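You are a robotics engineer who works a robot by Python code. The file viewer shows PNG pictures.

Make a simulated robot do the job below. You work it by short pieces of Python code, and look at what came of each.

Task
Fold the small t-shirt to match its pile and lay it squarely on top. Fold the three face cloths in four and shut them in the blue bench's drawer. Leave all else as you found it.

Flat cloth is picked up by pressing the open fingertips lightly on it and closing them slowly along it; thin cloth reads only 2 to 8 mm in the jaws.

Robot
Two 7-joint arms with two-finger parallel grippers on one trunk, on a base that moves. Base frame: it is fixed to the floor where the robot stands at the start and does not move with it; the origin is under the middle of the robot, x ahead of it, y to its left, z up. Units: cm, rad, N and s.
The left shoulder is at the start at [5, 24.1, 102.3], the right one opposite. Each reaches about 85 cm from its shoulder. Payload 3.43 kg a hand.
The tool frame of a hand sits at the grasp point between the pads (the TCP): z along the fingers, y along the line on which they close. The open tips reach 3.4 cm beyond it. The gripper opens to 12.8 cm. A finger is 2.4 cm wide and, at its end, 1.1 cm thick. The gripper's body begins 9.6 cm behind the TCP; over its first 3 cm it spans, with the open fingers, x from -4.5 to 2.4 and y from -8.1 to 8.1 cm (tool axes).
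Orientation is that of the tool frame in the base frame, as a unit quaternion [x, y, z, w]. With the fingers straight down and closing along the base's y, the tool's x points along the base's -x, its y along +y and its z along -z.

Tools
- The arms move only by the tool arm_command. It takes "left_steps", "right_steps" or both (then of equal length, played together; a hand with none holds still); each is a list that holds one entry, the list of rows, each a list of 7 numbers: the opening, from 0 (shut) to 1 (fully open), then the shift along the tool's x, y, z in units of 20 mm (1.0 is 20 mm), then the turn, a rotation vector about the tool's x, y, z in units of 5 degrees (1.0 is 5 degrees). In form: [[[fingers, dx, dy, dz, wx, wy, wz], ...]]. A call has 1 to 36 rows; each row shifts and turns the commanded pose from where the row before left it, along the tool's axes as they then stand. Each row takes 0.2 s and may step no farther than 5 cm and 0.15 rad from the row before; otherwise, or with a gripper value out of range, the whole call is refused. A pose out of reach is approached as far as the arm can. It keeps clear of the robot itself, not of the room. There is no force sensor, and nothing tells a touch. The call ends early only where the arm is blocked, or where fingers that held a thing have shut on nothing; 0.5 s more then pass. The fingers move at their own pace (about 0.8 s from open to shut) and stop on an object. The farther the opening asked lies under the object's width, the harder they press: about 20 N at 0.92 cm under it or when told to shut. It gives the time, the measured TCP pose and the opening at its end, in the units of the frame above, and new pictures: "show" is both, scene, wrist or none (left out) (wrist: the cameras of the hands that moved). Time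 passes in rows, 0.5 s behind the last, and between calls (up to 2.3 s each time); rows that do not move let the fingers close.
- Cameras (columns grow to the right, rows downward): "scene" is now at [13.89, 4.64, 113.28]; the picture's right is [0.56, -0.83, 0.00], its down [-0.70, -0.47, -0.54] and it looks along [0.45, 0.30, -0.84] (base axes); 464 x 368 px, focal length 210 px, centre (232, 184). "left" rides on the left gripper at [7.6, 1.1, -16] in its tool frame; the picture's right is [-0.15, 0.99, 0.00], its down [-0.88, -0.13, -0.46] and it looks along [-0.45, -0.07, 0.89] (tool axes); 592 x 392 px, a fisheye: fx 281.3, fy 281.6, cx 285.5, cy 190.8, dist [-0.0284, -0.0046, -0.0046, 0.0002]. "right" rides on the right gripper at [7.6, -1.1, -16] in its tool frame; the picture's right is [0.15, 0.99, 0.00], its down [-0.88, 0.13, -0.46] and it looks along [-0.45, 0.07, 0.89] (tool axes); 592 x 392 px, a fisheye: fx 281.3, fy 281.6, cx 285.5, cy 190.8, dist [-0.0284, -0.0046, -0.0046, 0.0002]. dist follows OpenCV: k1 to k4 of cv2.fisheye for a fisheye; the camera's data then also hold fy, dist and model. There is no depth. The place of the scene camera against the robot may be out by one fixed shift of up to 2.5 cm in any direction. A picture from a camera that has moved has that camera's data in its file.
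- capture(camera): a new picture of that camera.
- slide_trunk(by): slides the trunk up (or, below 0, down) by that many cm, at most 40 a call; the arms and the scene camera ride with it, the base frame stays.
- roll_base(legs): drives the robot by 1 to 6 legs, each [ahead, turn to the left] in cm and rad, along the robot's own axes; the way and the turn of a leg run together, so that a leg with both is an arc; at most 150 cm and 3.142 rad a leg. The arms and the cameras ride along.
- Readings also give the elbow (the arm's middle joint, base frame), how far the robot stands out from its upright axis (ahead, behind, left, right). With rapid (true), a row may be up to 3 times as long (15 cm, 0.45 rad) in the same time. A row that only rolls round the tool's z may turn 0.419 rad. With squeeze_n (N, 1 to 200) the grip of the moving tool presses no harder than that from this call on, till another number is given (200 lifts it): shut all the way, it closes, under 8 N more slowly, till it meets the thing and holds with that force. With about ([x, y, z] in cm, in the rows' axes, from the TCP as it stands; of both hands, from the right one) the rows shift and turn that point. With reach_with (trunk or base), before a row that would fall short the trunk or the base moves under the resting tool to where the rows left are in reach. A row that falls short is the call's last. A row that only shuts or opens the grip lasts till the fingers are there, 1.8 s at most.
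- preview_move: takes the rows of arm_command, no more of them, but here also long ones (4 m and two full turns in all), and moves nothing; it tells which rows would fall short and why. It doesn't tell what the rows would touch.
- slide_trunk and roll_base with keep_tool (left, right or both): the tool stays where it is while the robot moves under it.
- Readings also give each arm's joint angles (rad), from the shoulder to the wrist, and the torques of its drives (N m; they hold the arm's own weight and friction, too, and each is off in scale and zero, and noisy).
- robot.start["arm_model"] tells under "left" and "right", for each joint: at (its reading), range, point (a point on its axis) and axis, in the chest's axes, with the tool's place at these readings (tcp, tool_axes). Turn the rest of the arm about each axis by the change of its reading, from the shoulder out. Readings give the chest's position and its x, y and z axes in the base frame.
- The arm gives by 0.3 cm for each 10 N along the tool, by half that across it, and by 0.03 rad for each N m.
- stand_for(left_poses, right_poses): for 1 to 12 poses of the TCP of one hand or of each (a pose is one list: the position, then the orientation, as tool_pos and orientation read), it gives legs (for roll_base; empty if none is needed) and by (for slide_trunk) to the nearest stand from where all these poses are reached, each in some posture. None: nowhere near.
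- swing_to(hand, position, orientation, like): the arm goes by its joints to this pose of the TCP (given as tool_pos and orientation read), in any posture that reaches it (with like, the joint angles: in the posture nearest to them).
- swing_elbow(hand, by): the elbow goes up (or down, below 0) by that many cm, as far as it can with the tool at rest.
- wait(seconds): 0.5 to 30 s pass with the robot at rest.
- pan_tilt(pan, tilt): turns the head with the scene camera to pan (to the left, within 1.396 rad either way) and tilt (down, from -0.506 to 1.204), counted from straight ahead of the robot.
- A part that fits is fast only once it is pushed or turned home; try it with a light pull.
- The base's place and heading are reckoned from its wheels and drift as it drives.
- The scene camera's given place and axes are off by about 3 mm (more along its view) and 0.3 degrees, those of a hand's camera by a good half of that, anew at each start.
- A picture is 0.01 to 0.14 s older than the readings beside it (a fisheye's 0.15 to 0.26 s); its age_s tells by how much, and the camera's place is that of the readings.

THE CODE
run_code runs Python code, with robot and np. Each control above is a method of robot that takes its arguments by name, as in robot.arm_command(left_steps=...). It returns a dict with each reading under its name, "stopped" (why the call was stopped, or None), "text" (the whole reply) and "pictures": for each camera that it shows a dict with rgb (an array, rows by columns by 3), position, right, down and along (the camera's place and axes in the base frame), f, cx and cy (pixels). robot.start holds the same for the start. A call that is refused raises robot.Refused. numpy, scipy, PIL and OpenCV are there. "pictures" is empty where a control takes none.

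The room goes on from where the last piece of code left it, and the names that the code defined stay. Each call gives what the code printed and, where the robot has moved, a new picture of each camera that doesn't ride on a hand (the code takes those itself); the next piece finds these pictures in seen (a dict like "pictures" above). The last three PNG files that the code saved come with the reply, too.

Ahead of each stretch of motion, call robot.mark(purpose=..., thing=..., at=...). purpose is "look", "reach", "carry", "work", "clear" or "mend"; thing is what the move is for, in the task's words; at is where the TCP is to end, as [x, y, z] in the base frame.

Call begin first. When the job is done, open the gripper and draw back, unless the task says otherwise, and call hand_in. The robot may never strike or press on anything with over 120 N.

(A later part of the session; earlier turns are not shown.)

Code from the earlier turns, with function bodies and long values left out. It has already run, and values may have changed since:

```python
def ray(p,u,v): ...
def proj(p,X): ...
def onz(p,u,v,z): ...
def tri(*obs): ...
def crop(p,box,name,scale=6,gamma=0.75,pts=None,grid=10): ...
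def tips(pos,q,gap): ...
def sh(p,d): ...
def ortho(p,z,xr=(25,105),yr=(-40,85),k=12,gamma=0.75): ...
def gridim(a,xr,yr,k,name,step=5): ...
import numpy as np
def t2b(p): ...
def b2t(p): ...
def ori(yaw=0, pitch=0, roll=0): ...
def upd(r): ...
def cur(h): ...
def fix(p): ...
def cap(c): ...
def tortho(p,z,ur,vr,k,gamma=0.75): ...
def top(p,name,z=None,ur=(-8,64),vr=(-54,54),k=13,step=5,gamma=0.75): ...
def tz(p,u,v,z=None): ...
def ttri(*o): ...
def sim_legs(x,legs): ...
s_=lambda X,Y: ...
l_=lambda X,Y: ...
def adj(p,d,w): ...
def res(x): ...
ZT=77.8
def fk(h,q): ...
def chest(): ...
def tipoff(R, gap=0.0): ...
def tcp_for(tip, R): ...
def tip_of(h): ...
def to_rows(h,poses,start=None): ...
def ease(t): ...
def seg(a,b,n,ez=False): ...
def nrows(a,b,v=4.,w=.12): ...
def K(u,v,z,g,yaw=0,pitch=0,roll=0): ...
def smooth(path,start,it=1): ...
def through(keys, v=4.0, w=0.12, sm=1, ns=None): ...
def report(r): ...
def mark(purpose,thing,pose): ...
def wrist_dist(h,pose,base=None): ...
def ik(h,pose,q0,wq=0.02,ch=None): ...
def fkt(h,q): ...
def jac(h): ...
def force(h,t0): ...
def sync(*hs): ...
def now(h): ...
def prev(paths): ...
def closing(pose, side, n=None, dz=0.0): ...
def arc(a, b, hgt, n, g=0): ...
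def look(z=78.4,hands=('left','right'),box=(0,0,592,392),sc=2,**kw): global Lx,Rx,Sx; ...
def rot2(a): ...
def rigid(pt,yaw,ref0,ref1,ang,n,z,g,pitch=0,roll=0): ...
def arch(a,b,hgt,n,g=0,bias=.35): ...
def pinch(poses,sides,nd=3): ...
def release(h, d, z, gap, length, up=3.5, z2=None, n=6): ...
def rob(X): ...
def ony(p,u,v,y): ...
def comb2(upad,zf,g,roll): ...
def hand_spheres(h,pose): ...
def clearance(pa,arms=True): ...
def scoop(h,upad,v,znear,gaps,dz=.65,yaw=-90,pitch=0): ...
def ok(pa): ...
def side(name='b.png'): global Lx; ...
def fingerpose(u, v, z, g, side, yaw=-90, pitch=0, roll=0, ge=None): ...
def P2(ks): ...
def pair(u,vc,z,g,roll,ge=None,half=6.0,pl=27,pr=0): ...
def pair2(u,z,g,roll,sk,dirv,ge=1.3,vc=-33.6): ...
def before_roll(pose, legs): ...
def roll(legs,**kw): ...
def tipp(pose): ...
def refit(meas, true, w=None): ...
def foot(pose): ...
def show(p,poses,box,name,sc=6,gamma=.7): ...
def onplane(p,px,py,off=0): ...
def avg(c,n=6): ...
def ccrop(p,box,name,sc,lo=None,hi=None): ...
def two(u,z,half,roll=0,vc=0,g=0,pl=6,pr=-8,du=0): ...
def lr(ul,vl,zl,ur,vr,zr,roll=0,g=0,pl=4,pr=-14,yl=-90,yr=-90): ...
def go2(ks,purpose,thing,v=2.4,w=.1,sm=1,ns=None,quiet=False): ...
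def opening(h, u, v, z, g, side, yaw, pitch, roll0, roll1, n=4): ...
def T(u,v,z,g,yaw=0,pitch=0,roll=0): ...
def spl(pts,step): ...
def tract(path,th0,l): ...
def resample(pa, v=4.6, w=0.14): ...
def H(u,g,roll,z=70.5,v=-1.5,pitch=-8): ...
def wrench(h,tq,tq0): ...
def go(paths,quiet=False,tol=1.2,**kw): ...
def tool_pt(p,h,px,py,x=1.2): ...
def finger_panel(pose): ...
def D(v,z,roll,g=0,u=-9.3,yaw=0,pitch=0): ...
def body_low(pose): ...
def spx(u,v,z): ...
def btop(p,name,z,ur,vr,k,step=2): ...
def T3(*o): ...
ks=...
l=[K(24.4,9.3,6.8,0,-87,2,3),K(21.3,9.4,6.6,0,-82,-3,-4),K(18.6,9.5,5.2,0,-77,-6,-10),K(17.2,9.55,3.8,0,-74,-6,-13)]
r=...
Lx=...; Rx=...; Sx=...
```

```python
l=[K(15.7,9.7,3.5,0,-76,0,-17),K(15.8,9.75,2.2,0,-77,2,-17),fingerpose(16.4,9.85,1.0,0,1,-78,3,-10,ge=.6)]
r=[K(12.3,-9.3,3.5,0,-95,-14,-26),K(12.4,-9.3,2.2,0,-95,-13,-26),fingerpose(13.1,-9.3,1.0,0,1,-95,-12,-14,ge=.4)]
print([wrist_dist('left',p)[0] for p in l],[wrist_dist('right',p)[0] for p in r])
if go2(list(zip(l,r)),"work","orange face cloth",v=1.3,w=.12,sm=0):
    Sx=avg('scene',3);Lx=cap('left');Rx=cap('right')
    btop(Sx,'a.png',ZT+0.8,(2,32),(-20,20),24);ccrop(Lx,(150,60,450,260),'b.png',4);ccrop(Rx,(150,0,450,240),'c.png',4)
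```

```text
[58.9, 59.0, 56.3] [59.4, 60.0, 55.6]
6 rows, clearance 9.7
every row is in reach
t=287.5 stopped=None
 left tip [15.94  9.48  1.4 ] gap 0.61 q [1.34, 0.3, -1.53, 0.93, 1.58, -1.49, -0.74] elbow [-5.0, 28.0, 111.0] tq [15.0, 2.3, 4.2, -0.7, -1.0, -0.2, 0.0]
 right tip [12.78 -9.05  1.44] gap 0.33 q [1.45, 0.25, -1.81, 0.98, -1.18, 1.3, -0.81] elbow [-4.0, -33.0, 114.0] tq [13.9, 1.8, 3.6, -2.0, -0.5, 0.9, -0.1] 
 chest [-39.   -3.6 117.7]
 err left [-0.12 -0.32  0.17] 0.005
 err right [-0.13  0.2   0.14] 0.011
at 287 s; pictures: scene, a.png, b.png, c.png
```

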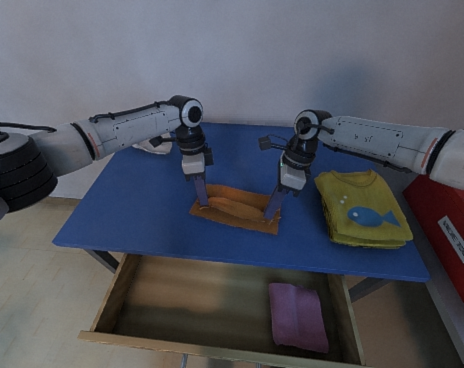

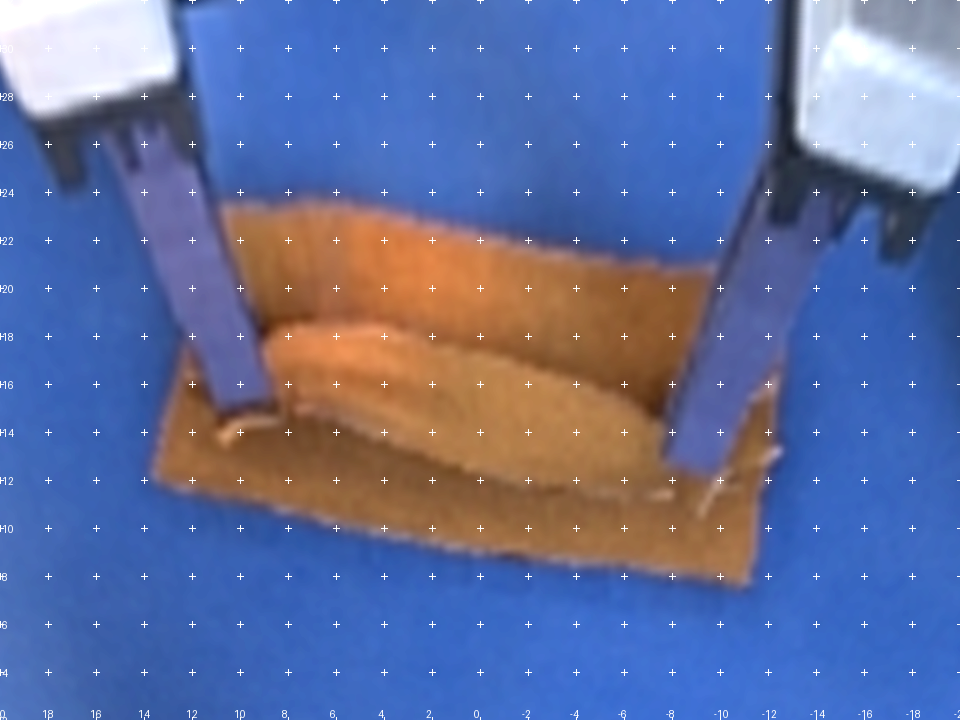

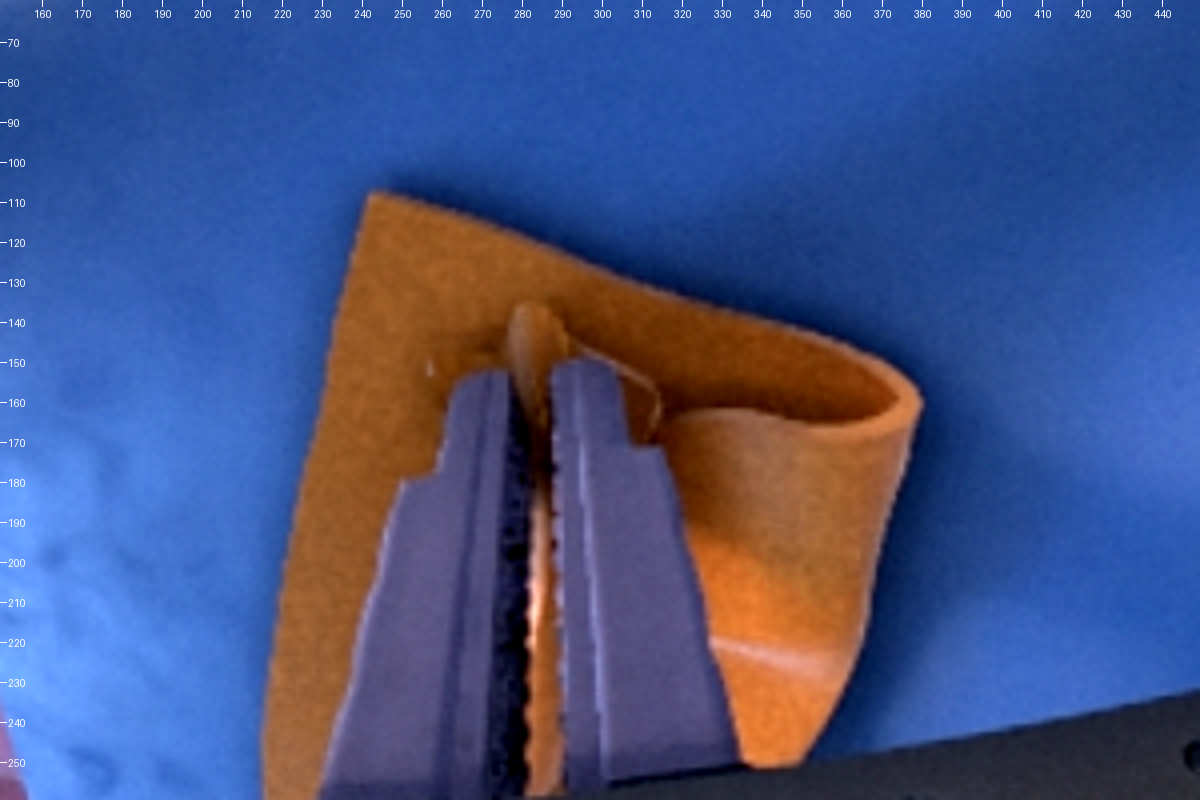

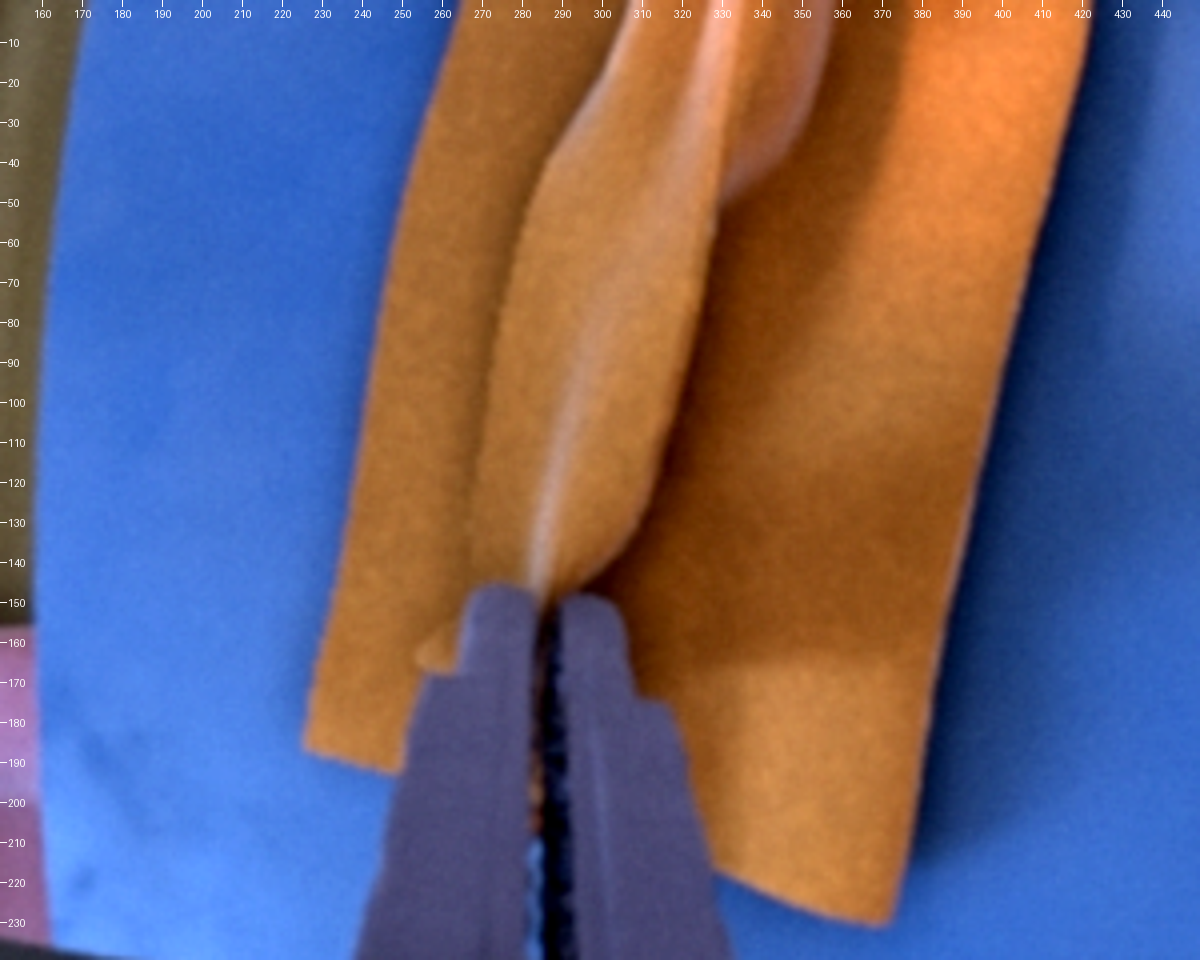

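```python
def lerp(a,b,t): return a+(b-a)*t
pl_=[];pr_=[]
for t in np.linspace(0,1,8)[1:]:
    tt=min(1,1.6*t);ts=np.clip((t-.1)/.9,0,1)
    pl_.append(fingerpose(lerp(16.4,16.3,t),lerp(9.85,11.9,ts),lerp(1.0,.88,tt),lerp(.6,3.8,t),1,lerp(-78,-88,t),3,lerp(-10,1,tt)))
    pr_.append(fingerpose(lerp(13.1,12.7,t),lerp(-9.3,-10.1,ts),lerp(1.0,.88,tt),lerp(.4,3.7,t),1,-95,-12,lerp(-14,1,tt)))
pa={'left':pl_,'right':pr_}
if ok(pa):
    mark("work","orange face cloth",pl_[-1]);go(pa)
    Sx=avg('scene',3);Lx=cap('left');Rx=cap('right')
    btop(Sx,'a.png',ZT+0.8,(2,32),(-20,20),24);ccrop(Lx,(150,60,450,260),'b.png',4);ccrop(Rx,(150,0,450,260),'c.png',4)
```

```text
every row is in reach
t=289.2 stopped=None
 left tip [14.37 11.74  1.01] gap 3.76 q [1.36, 0.52, -1.62, 1.38, 1.43, -1.33, -0.67] elbow [-7.0, 34.0, 112.0] tq [13.8, 0.5, 5.9, -0.3, -0.2, -0.4, 0.0]
 right tip [10.83 -9.8   0.92] gap 3.70 q [1.55, 0.44, -1.93, 1.52, -1.49, 1.0, -0.44] elbow [-5.0, -39.0, 116.0] tq [12.2, 1.3, 4.8, -0.5, 0.1, 0.4, 0.1] 
 chest [-39.   -3.6 117.5]
 err left [-0.04 -0.11  0.16] 0.006
 err right [-0.06  0.13  0.07] 0.005
at 289 s; pictures: scene, a.png, b.png, c.png
```

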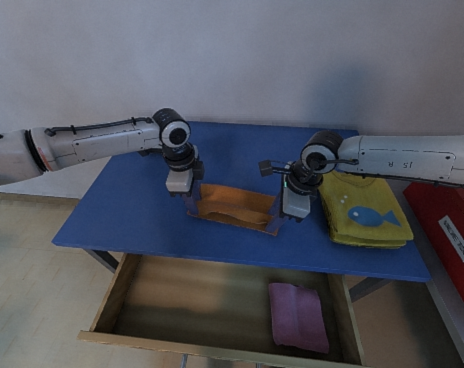

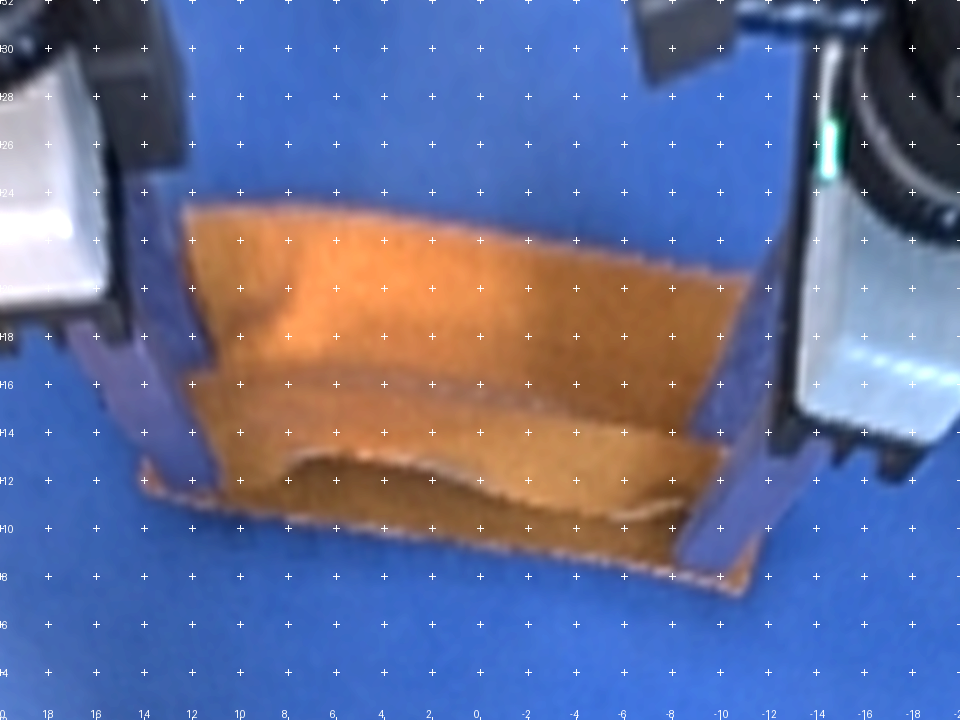

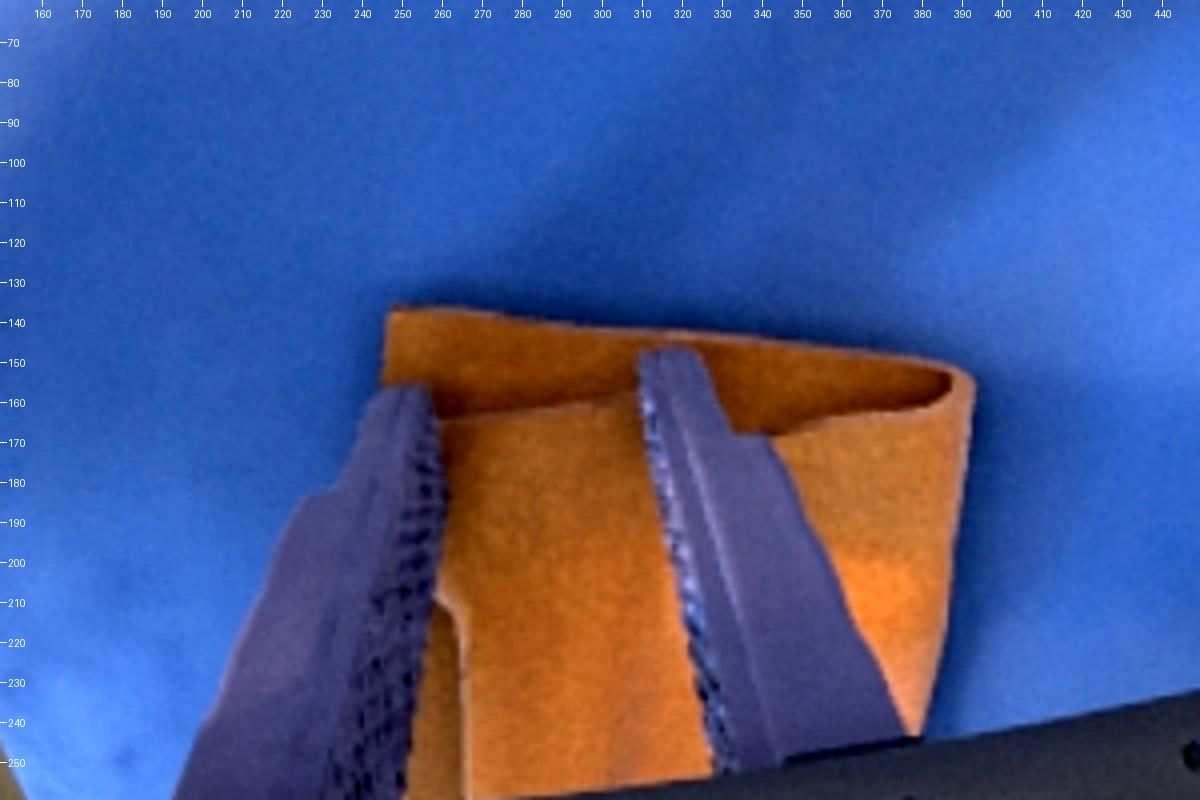

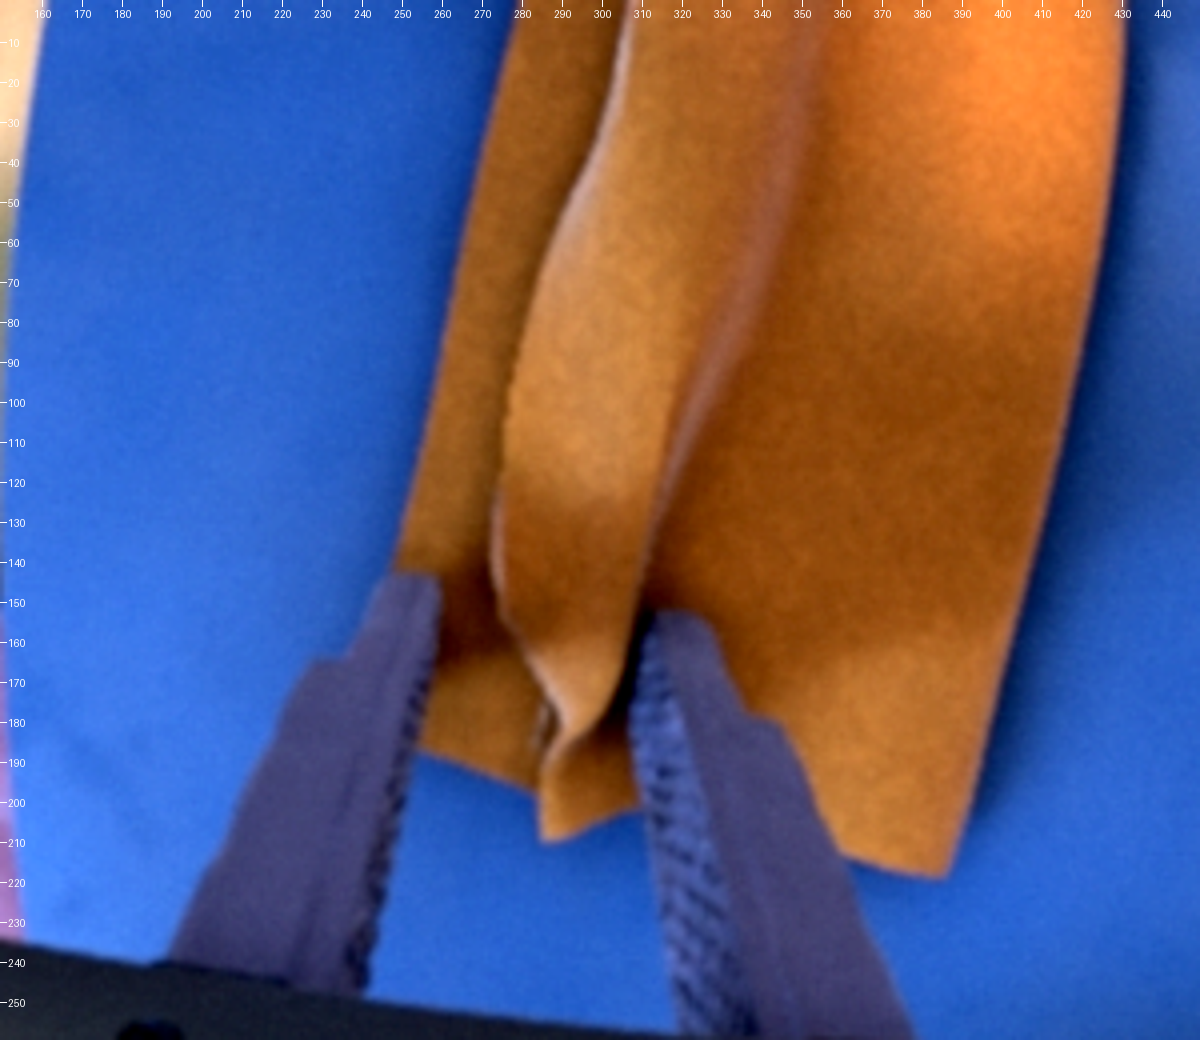

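```python
Sx=avg('scene',8);Rx=avg('right',4)
btop(Rx,'a.png',ZT+1.8,(4,24),(-16,4),44,1);btop(Sx,'b.png',ZT+1.8,(4,24),(-16,4),44,1)
print(b2t(Rx['position']).round(1),b2t(Sx['position']).round(1))
```

```text
[ 9.7 -6.4 99.4] [-20.2  -2.2 129.1]
at 289 s; pictures: a.png, b.png
```

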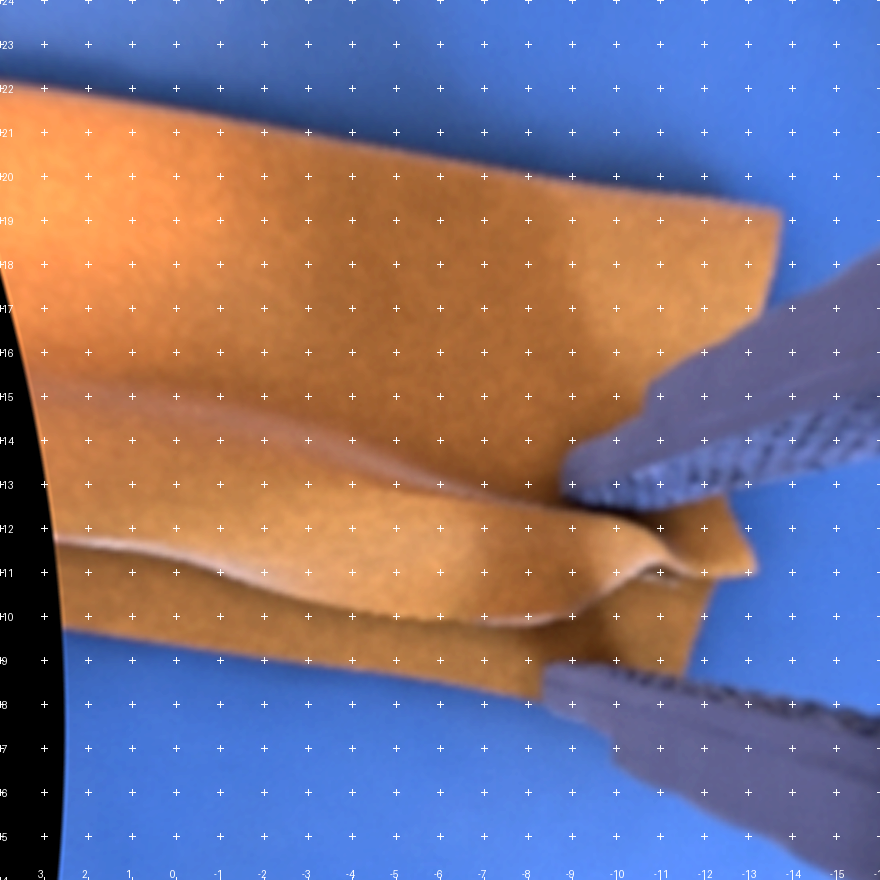

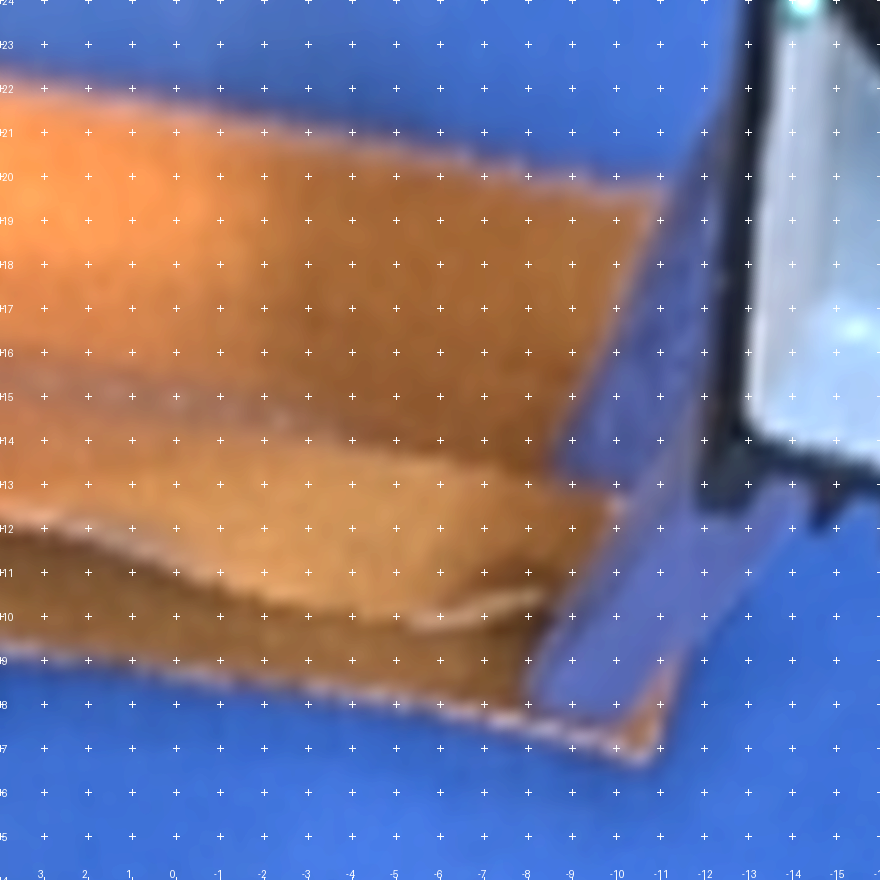

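```python
r=[fingerpose(13.0,-9.7,2.2,3.4,1,-90,-12,-1),fingerpose(13.1,-9.0,3.5,2.2,1,-82,-11,-6),fingerpose(13.1,-8.5,3.4,1.5,1,-75,-10,-11),fingerpose(13.1,-8.3,2.1,1.5,1,-70,-9,-12),fingerpose(13.1,-8.3,.92,1.5,1,-70,-9,-12)]
r+=[fingerpose(13.1-.3*t,-8.3-.5*t,.92-.08*t,1.5+2.9*t,1,-70+2*t,-9,-12+13*min(1,1.2*t)) for t in np.linspace(0,1,6)[1:]]
pa=resample({'right':r})
if ok(pa):
    mark("mend","orange face cloth",r[-1]);go(pa)
    Sx=avg('scene',3);Lx=cap('left');Rx=avg('right',2)
    btop(Sx,'a.png',ZT+0.8,(2,32),(-20,20),24);btop(Rx,'c.png',ZT+1.0,(4,24),(-16,4),44,1)
```

```text
every row is in reach
t=291.7 stopped=None
 left tip [14.33 11.68  0.99] gap 3.75 q [1.36, 0.52, -1.62, 1.37, 1.43, -1.33, -0.67] elbow [-7.0, 34.0, 112.0] tq [13.9, 1.0, 5.8, -0.1, -0.3, -0.3, 0.0]
 right tip [10.79 -9.39  1.03] gap 4.28 q [1.54, 0.36, -1.92, 1.4, -1.41, 1.1, -0.97] elbow [-4.0, -37.0, 116.0] tq [10.9, 1.6, 3.5, -0.4, -0.0, 0.8, -0.0] 
 chest [-39.   -3.6 117.6]
 err right [-0.03  0.22  0.23] 0.008
at 292 s; pictures: scene, a.png, c.png
```

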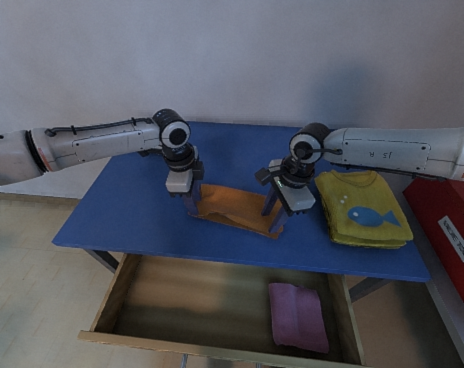

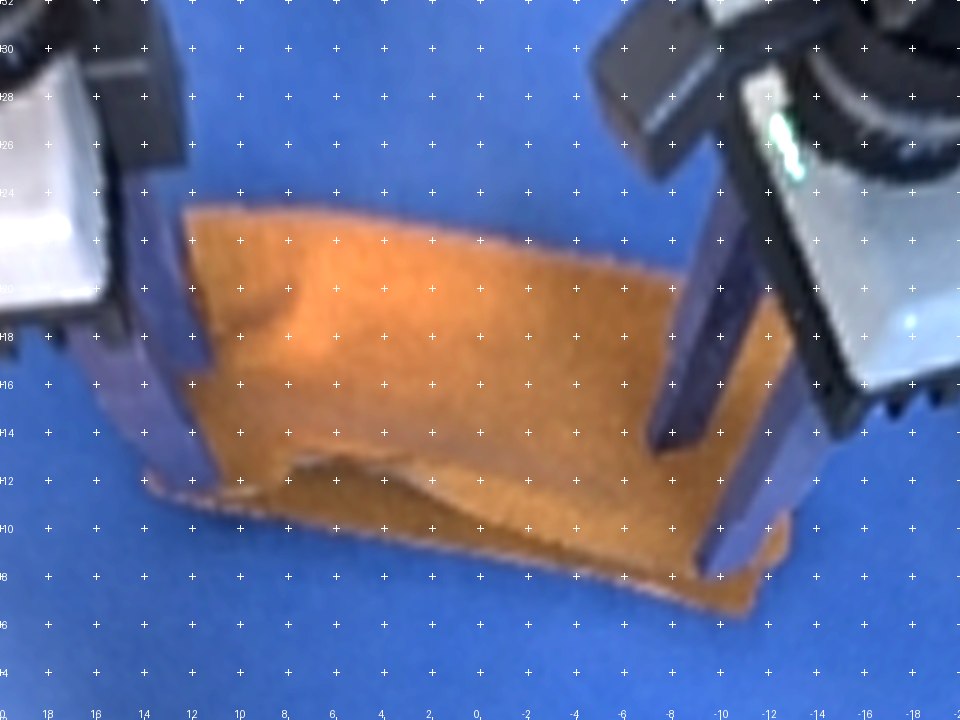

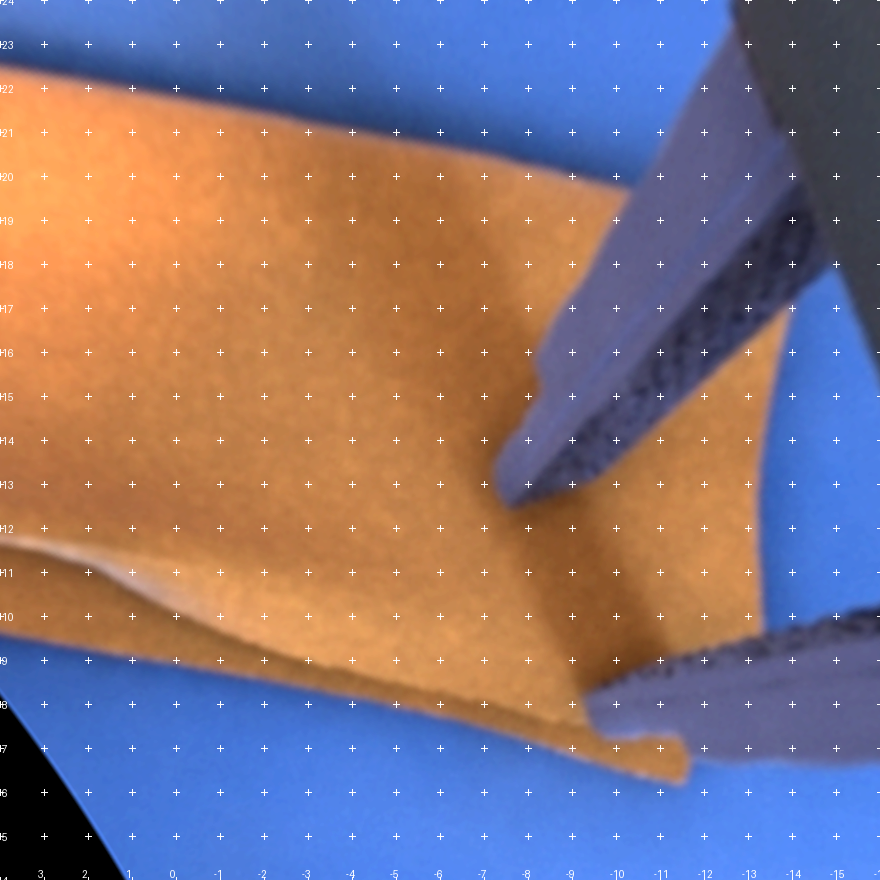

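```python
l=[K(14.4,11.9,3.5,3.7,-87,3),K(22,19,8,3.6,-55,16),K(31,26,7,3.6,-18,31),K(36.5,29,5,3.6,0,38)]
r=[K(10.9,-9.5,3.6,4.5,-67,-9),K(12,-7,6.5,5.5,-48,-5),K(14.5,-2.5,7,6.6,-22,-1),K(15.4,-0.4,6.5,7,-10,0)]
print(wrist_dist('left',l[-1]))
if go2(list(zip(l,r)),"reach","orange and white face cloths",v=3.6,w=.13):
    Sx=avg('scene',3);Lx=avg('left',3);Rx=avg('right',2)
    btop(Rx,'a.png',ZT+1.0,(2,28),(-18,18),26);ccrop(Lx,(150,80,450,280),'b.png',4);btop(Lx,'c.png',ZT+.5,(30,62),(20,50),26)
```

```text
(56.1, array([ 59.,  32., -13.]))
15 rows, clearance 11.5
every row is in reach
t=295.5 stopped=None
 left tip [36.42 28.91  5.1 ] gap 3.75 q [1.29, 0.62, -1.47, 0.97, 1.12, -0.78, 0.5] elbow [-9.0, 37.0, 110.0] tq [15.9, 1.2, 5.9, 0.3, -0.3, 0.7, 0.1]
 right tip [15.36 -0.38  6.43] gap 7.06 q [1.57, -0.07, -1.83, 0.9, -1.41, 1.37, -2.01] elbow [-3.0, -23.0, 117.0] tq [15.0, 0.8, 5.1, -1.1, 0.0, -0.2, -0.0] 
 chest [-38.9  -3.6 117.6]
 err left [-0.06 -0.11  0.1 ] 0.004
 err right [-0.04  0.01 -0.07] 0.004
at 295 s; pictures: scene, a.png, b.png, c.png
```

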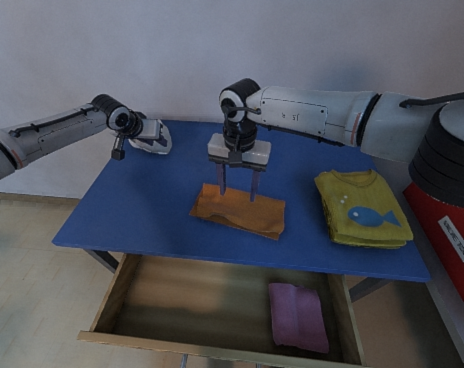

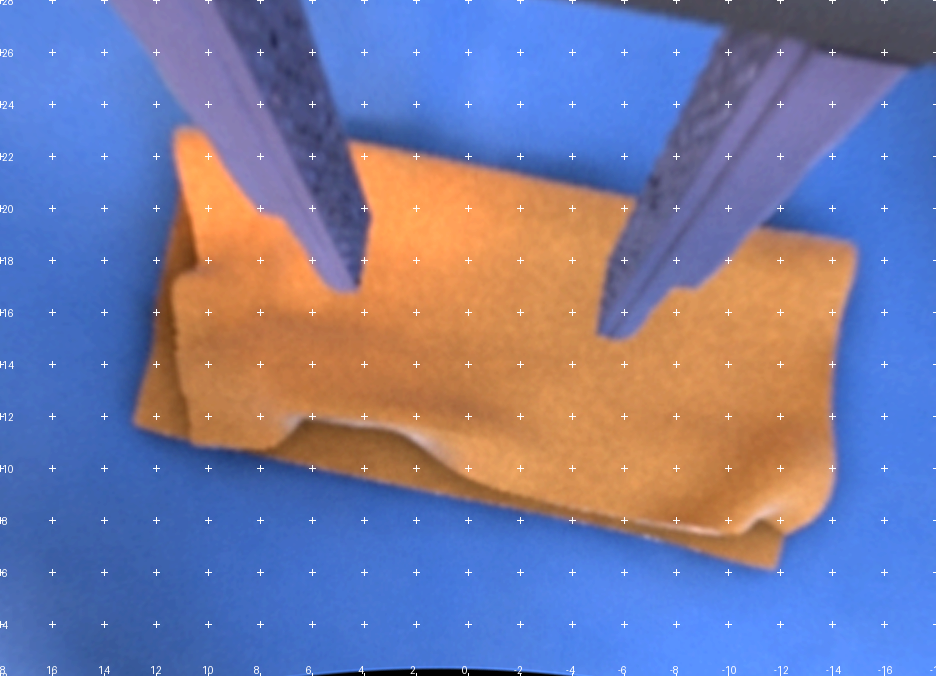

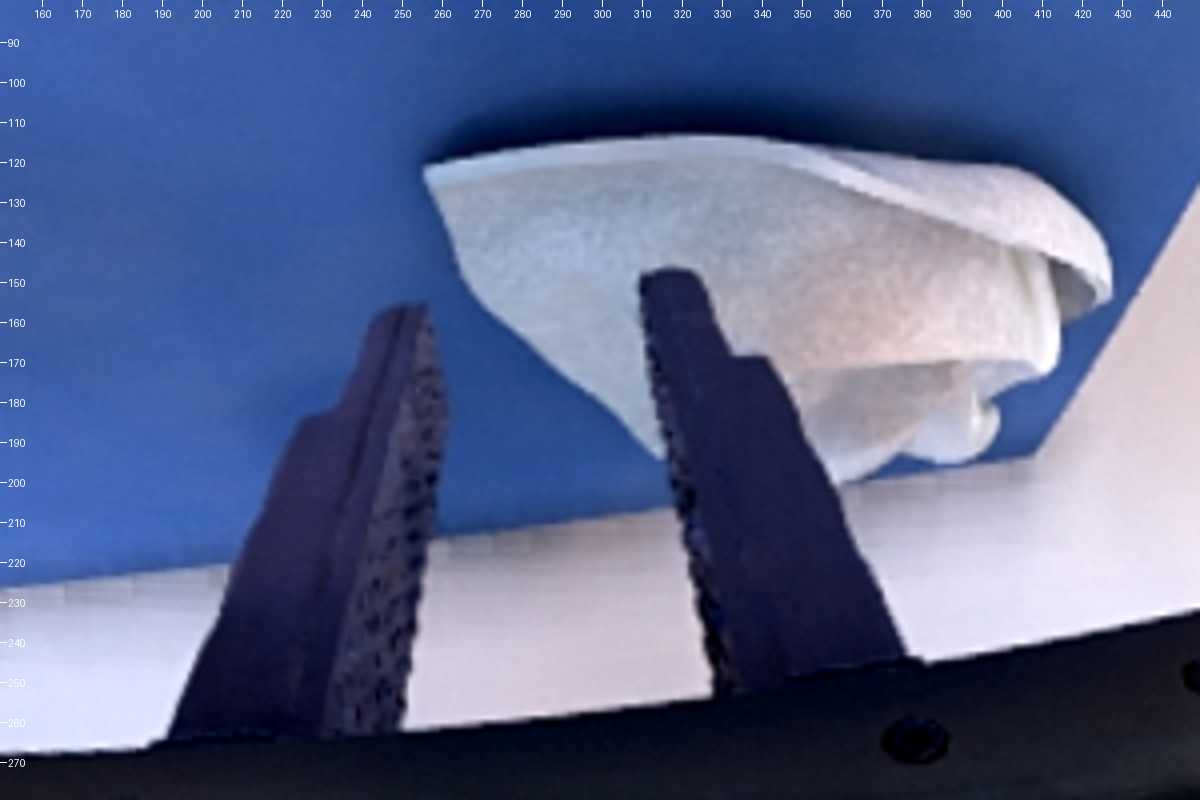

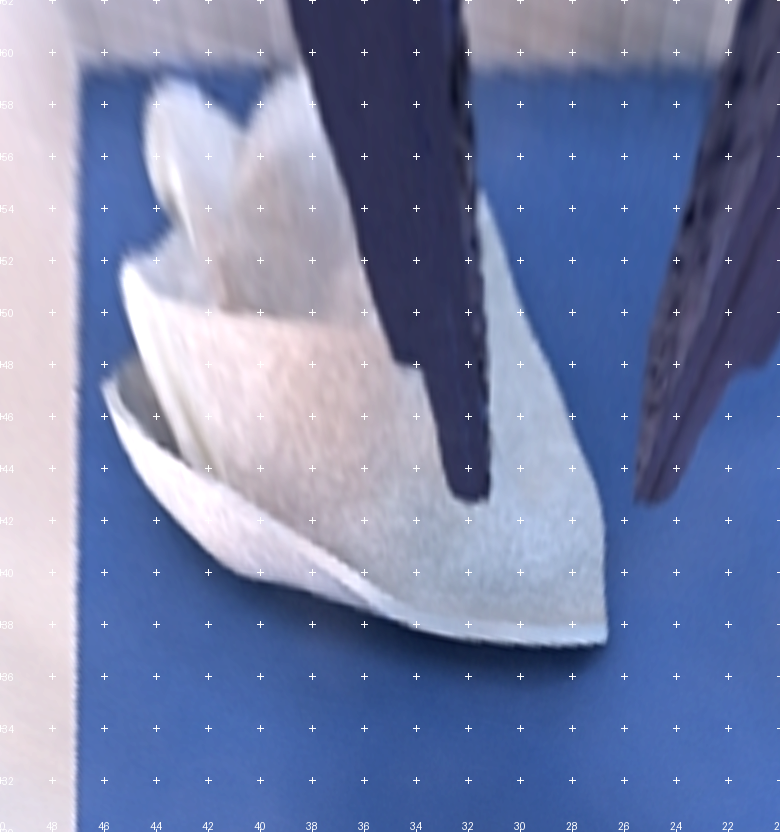

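```python
gr=K(15.3,-1.2,.62,7,-9);gl=K(38.3,29.4,.38,3.6,0,39)
pa=through({'left':[K(37.9,29.4,2.6,3.6,0,39),gl],'right':[K(15.3,-1.2,2.6,7,-9),gr]},v=2.2,w=.1,sm=0,ns=[0,2])
if ok(pa):
    mark("reach","orange and white face cloths",gr);go(pa)
    Lx=avg('left',2);ccrop(Lx,(200,90,440,250),'b.png',5)
    # the left hand slides its corner nearer while the right closes
    cl=closing(gr,0,n=8);n=len(cl)
    sl=[K(38.3-13*t,29.4-2.0*t,.36,3.6,0,39-24*t) for t in (0.5*np.linspace(0,1,n+1)+0.5*ease(np.linspace(0,1,n+1)))[1:]]
    pa={'left':sl,'right':cl}
    print(clearance(pa).min(),ok(pa))
```

```text
every row is in reach
t=297.5 stopped=None
 left tip [38.19 29.34  0.62] gap 3.46 q [1.22, 0.5, -1.44, 0.72, 1.15, -0.65, 0.37] elbow [-7.0, 34.0, 108.0] tq [14.7, 1.0, 4.1, 0.3, -0.0, 0.2, -0.0]
 right tip [15.24 -1.12  0.88] gap 6.04 q [1.47, -0.08, -1.87, 0.85, -1.46, 1.29, -2.05] elbow [-3.0, -23.0, 114.0] tq [12.6, 0.7, 3.3, -0.4, -0.1, -0.1, -0.0] 
 chest [-39.   -3.6 117.6]
 err left [-0.12 -0.09  0.23] 0.01
 err right [-0.07  0.07  0.26] 0.002
every row is in reach
12.5 True
at 298 s; pictures: scene, b.png
```

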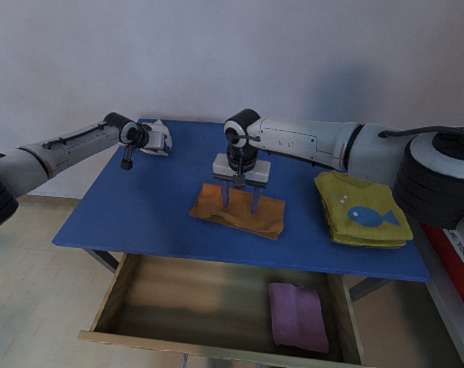

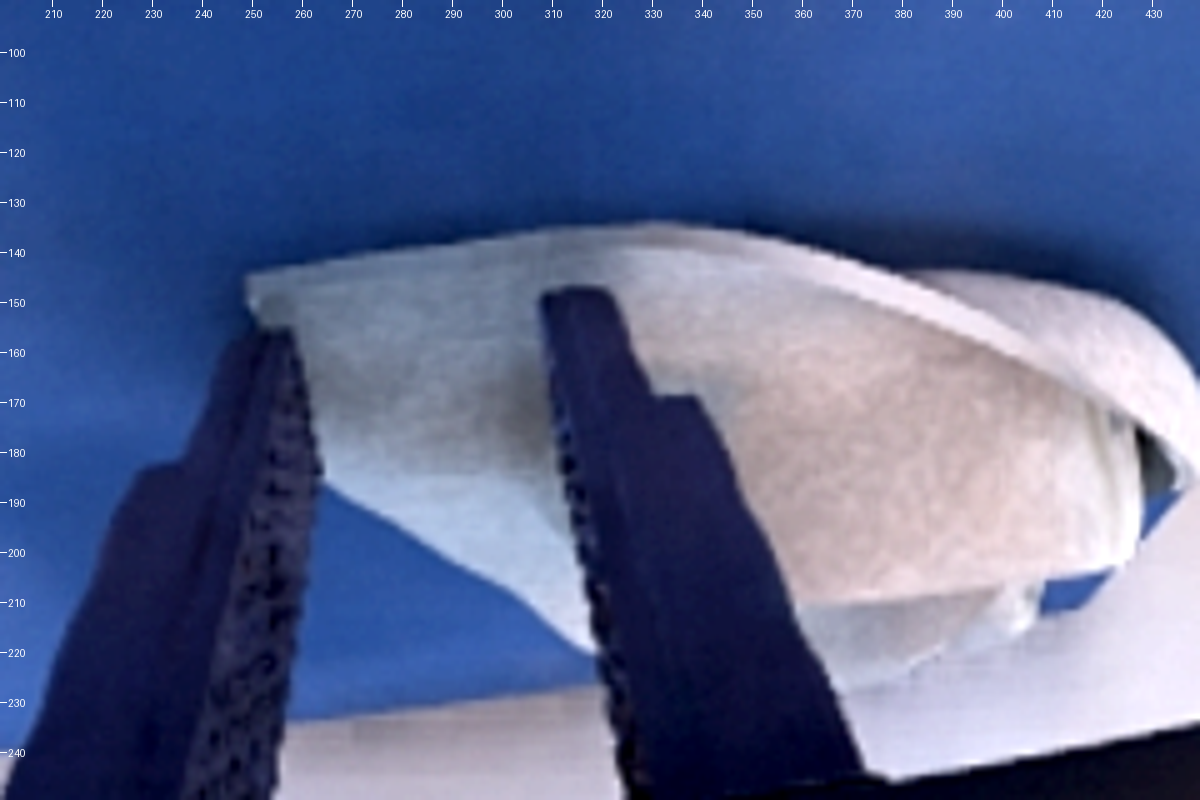

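```python
Rx=cap('right');print(tool_pt(Rx,'right',340,152),tool_pt(Rx,'right',232,143));crop(Rx,(150,60,450,260),'a.png',3,.7)
mark("work","orange and white face cloths",gr);go(pa)
Sx=avg('scene',2);Lx=avg('left',2);Rx=avg('right',2)
ccrop(Lx,(200,90,500,270),'b.png',4);crop(Rx,(100,40,480,260),'c.png',3,0.7)
```

```text
[1.2  4.06 4.29] [ 1.2  -3.99  2.83]
t=301.5 stopped=None
 left tip [25.15 27.39  0.6 ] gap 3.64 q [1.3, 0.66, -1.52, 1.09, 1.31, -1.14, 0.48] elbow [-9.0, 38.0, 111.0] tq [14.0, 0.1, 5.6, -0.1, -0.1, 0.2, 0.0]
 right tip [15.25 -1.08  0.88] gap 0.90 q [1.47, -0.08, -1.87, 0.85, -1.46, 1.29, -2.05] elbow [-3.0, -23.0, 114.0] tq [11.6, 0.2, 2.9, -1.0, -0.4, -0.2, -0.0] 
 chest [-39.   -3.6 117.5]
 err left [-0.15 -0.04  0.24] 0.003
 err right [-0.08  0.12  0.26] 0.003
at 302 s; pictures: scene, a.png, b.png, c.png
```

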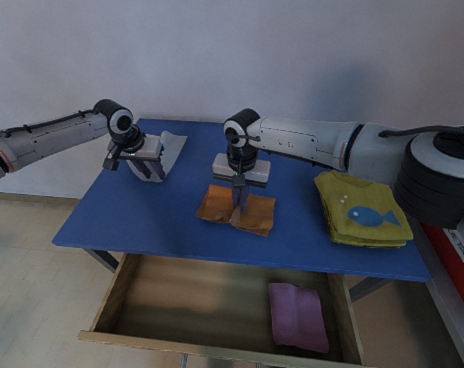

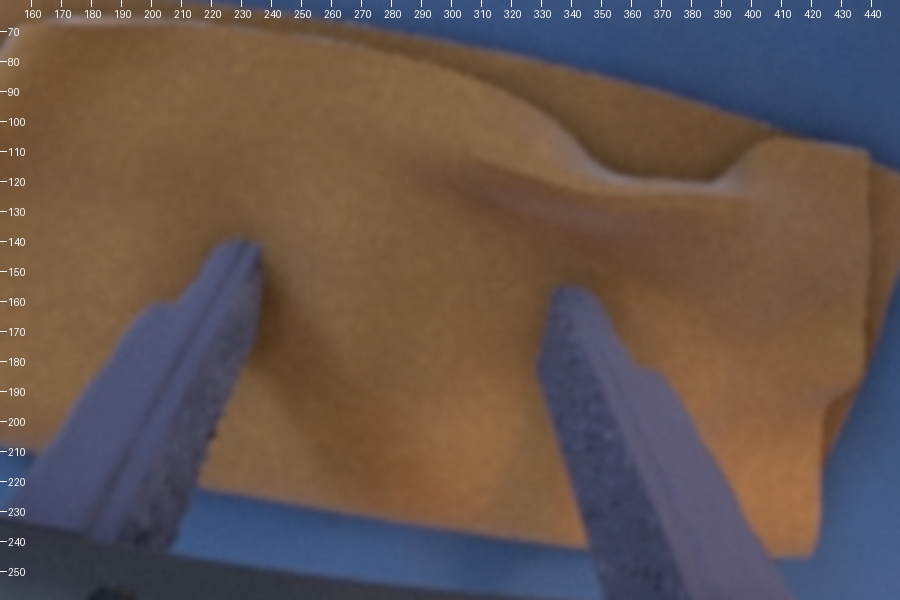

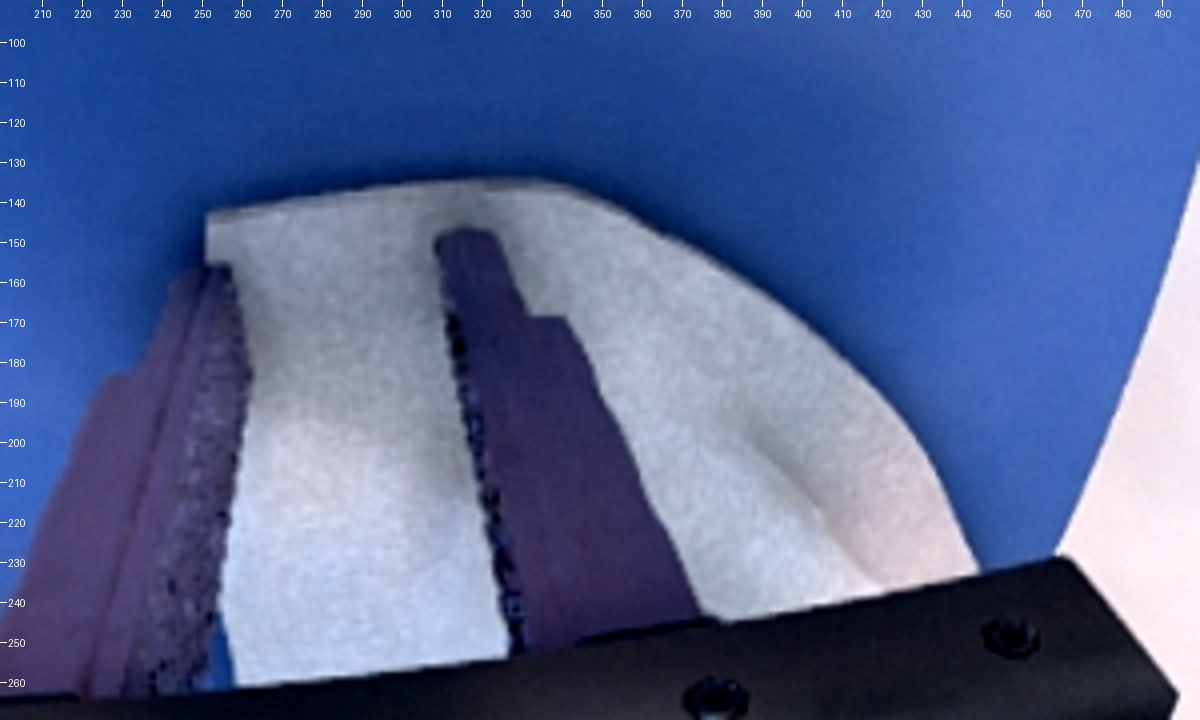

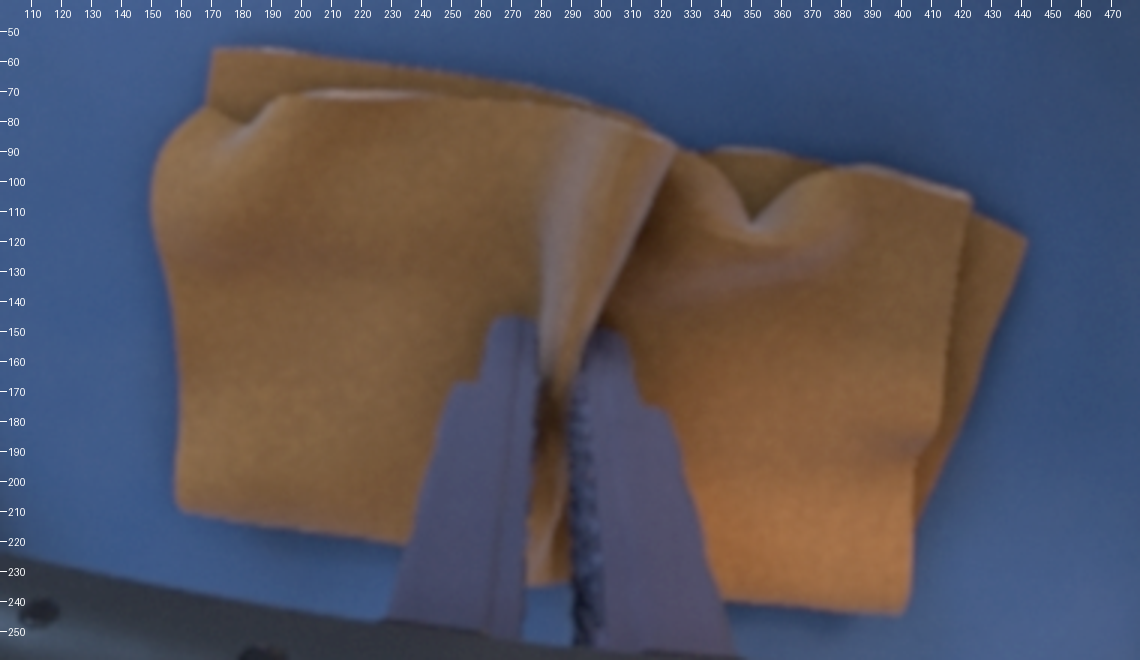

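```python
Sx=avg('scene',6);btop(Sx,'a.png',ZT+.6,(18,60),(14,50),20)
```

```text
at 302 s; pictures: a.png
```

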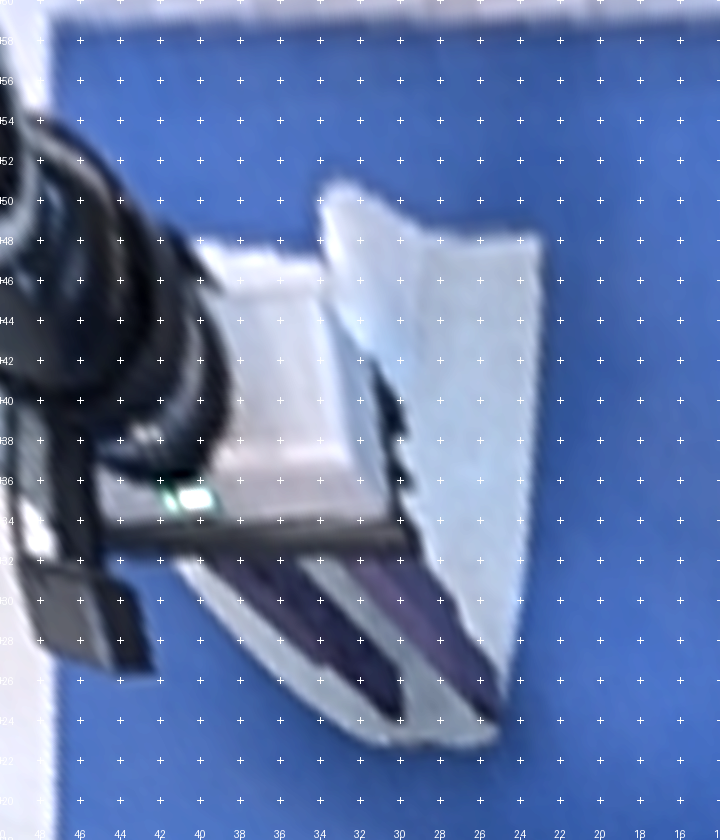

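```python
from scipy.optimize import differential_evolution
N0=np.array([25.3,28.8]);F0=np.array([48.2,23.]);G0=np.array([43,46.]);th0=212.
shR=np.array([-33.9,-27.7,117.6])
def sim(x,step=3.):
    P_=spl([N0,x[0:2],x[2:4],x[4:6]],step);th_=tract(P_,th0,16.);a_=np.radians(th_[-1]-th0);c,s=np.cos(a_),np.sin(a_);Rm=np.array([[c,-s],[s,c]])
    F=P_[-1]+Rm@(F0-N0);e=Rm@np.array([1,-.08]);inw=Rm@np.array([.08,1]);g=F-1.5*e+2.7*inw
    w=np.r_[g+27*np.sin(.45)*e,78.3+27*np.cos(.45)]
    Gs=np.array([p+np.array([[np.cos(b),-np.sin(b)],[np.sin(b),np.cos(b)]])@(G0-N0) for p,b in zip(P_,np.radians(th_-th0))])
    return P_,th_,F,w,Gs
def cost(x):
    P_,th_,F,w,Gs=sim(x);L=np.linalg.norm(np.diff(P_,axis=0),axis=1).sum();d=np.diff(P_,axis=0);hd=np.degrees(np.arctan2(d[:,1],d[:,0]))
    dev=np.abs((hd-th_[:-1]+180)%360-180).max()
    return L+10*max(0,np.linalg.norm(w-shR)-57.5)+10*max(0,w[1]-8)+10*max(0,6.5-P_[:,0].min())+10*max(0,Gs[:,1].max()-47)+2*max(0,dev-72)
res=differential_evolution(cost,[(6,30),(0,40),(6,25),(-8,40),(6,20),(0,42)],seed=1,maxiter=60,popsize=12,tol=1e-3)
P_,th_,F,w,Gs=sim(res.x);print(res.fun,res.x.round(1),th_.round(0),F.round(1),w.round(1),np.linalg.norm(w-shR),Gs[-1]);print(P_.round(0).tolist())
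```

```text
42.68538445086215 [18.6 18.1  8.  26.3  7.7 41.6] [212. 217. 221. 225. 227. 224. 215. 205. 194. 183. 173. 163. 153. 144.
 137. 130.] [ 5.3 18.1] [  8.6   8.  102.6] 57.49999999110832 [27.27078846 26.51873654]
[[25.0, 29.0], [25.0, 27.0], [24.0, 24.0], [23.0, 22.0], [21.0, 20.0], [18.0, 18.0], [15.0, 19.0], [13.0, 20.0], [10.0, 23.0], [8.0, 25.0], [7.0, 28.0], [7.0, 31.0], [7.0, 34.0], [7.0, 37.0], [7.0, 39.0], [8.0, 42.0]]
at 302 s; pictures: none, as the robot has not moved
```

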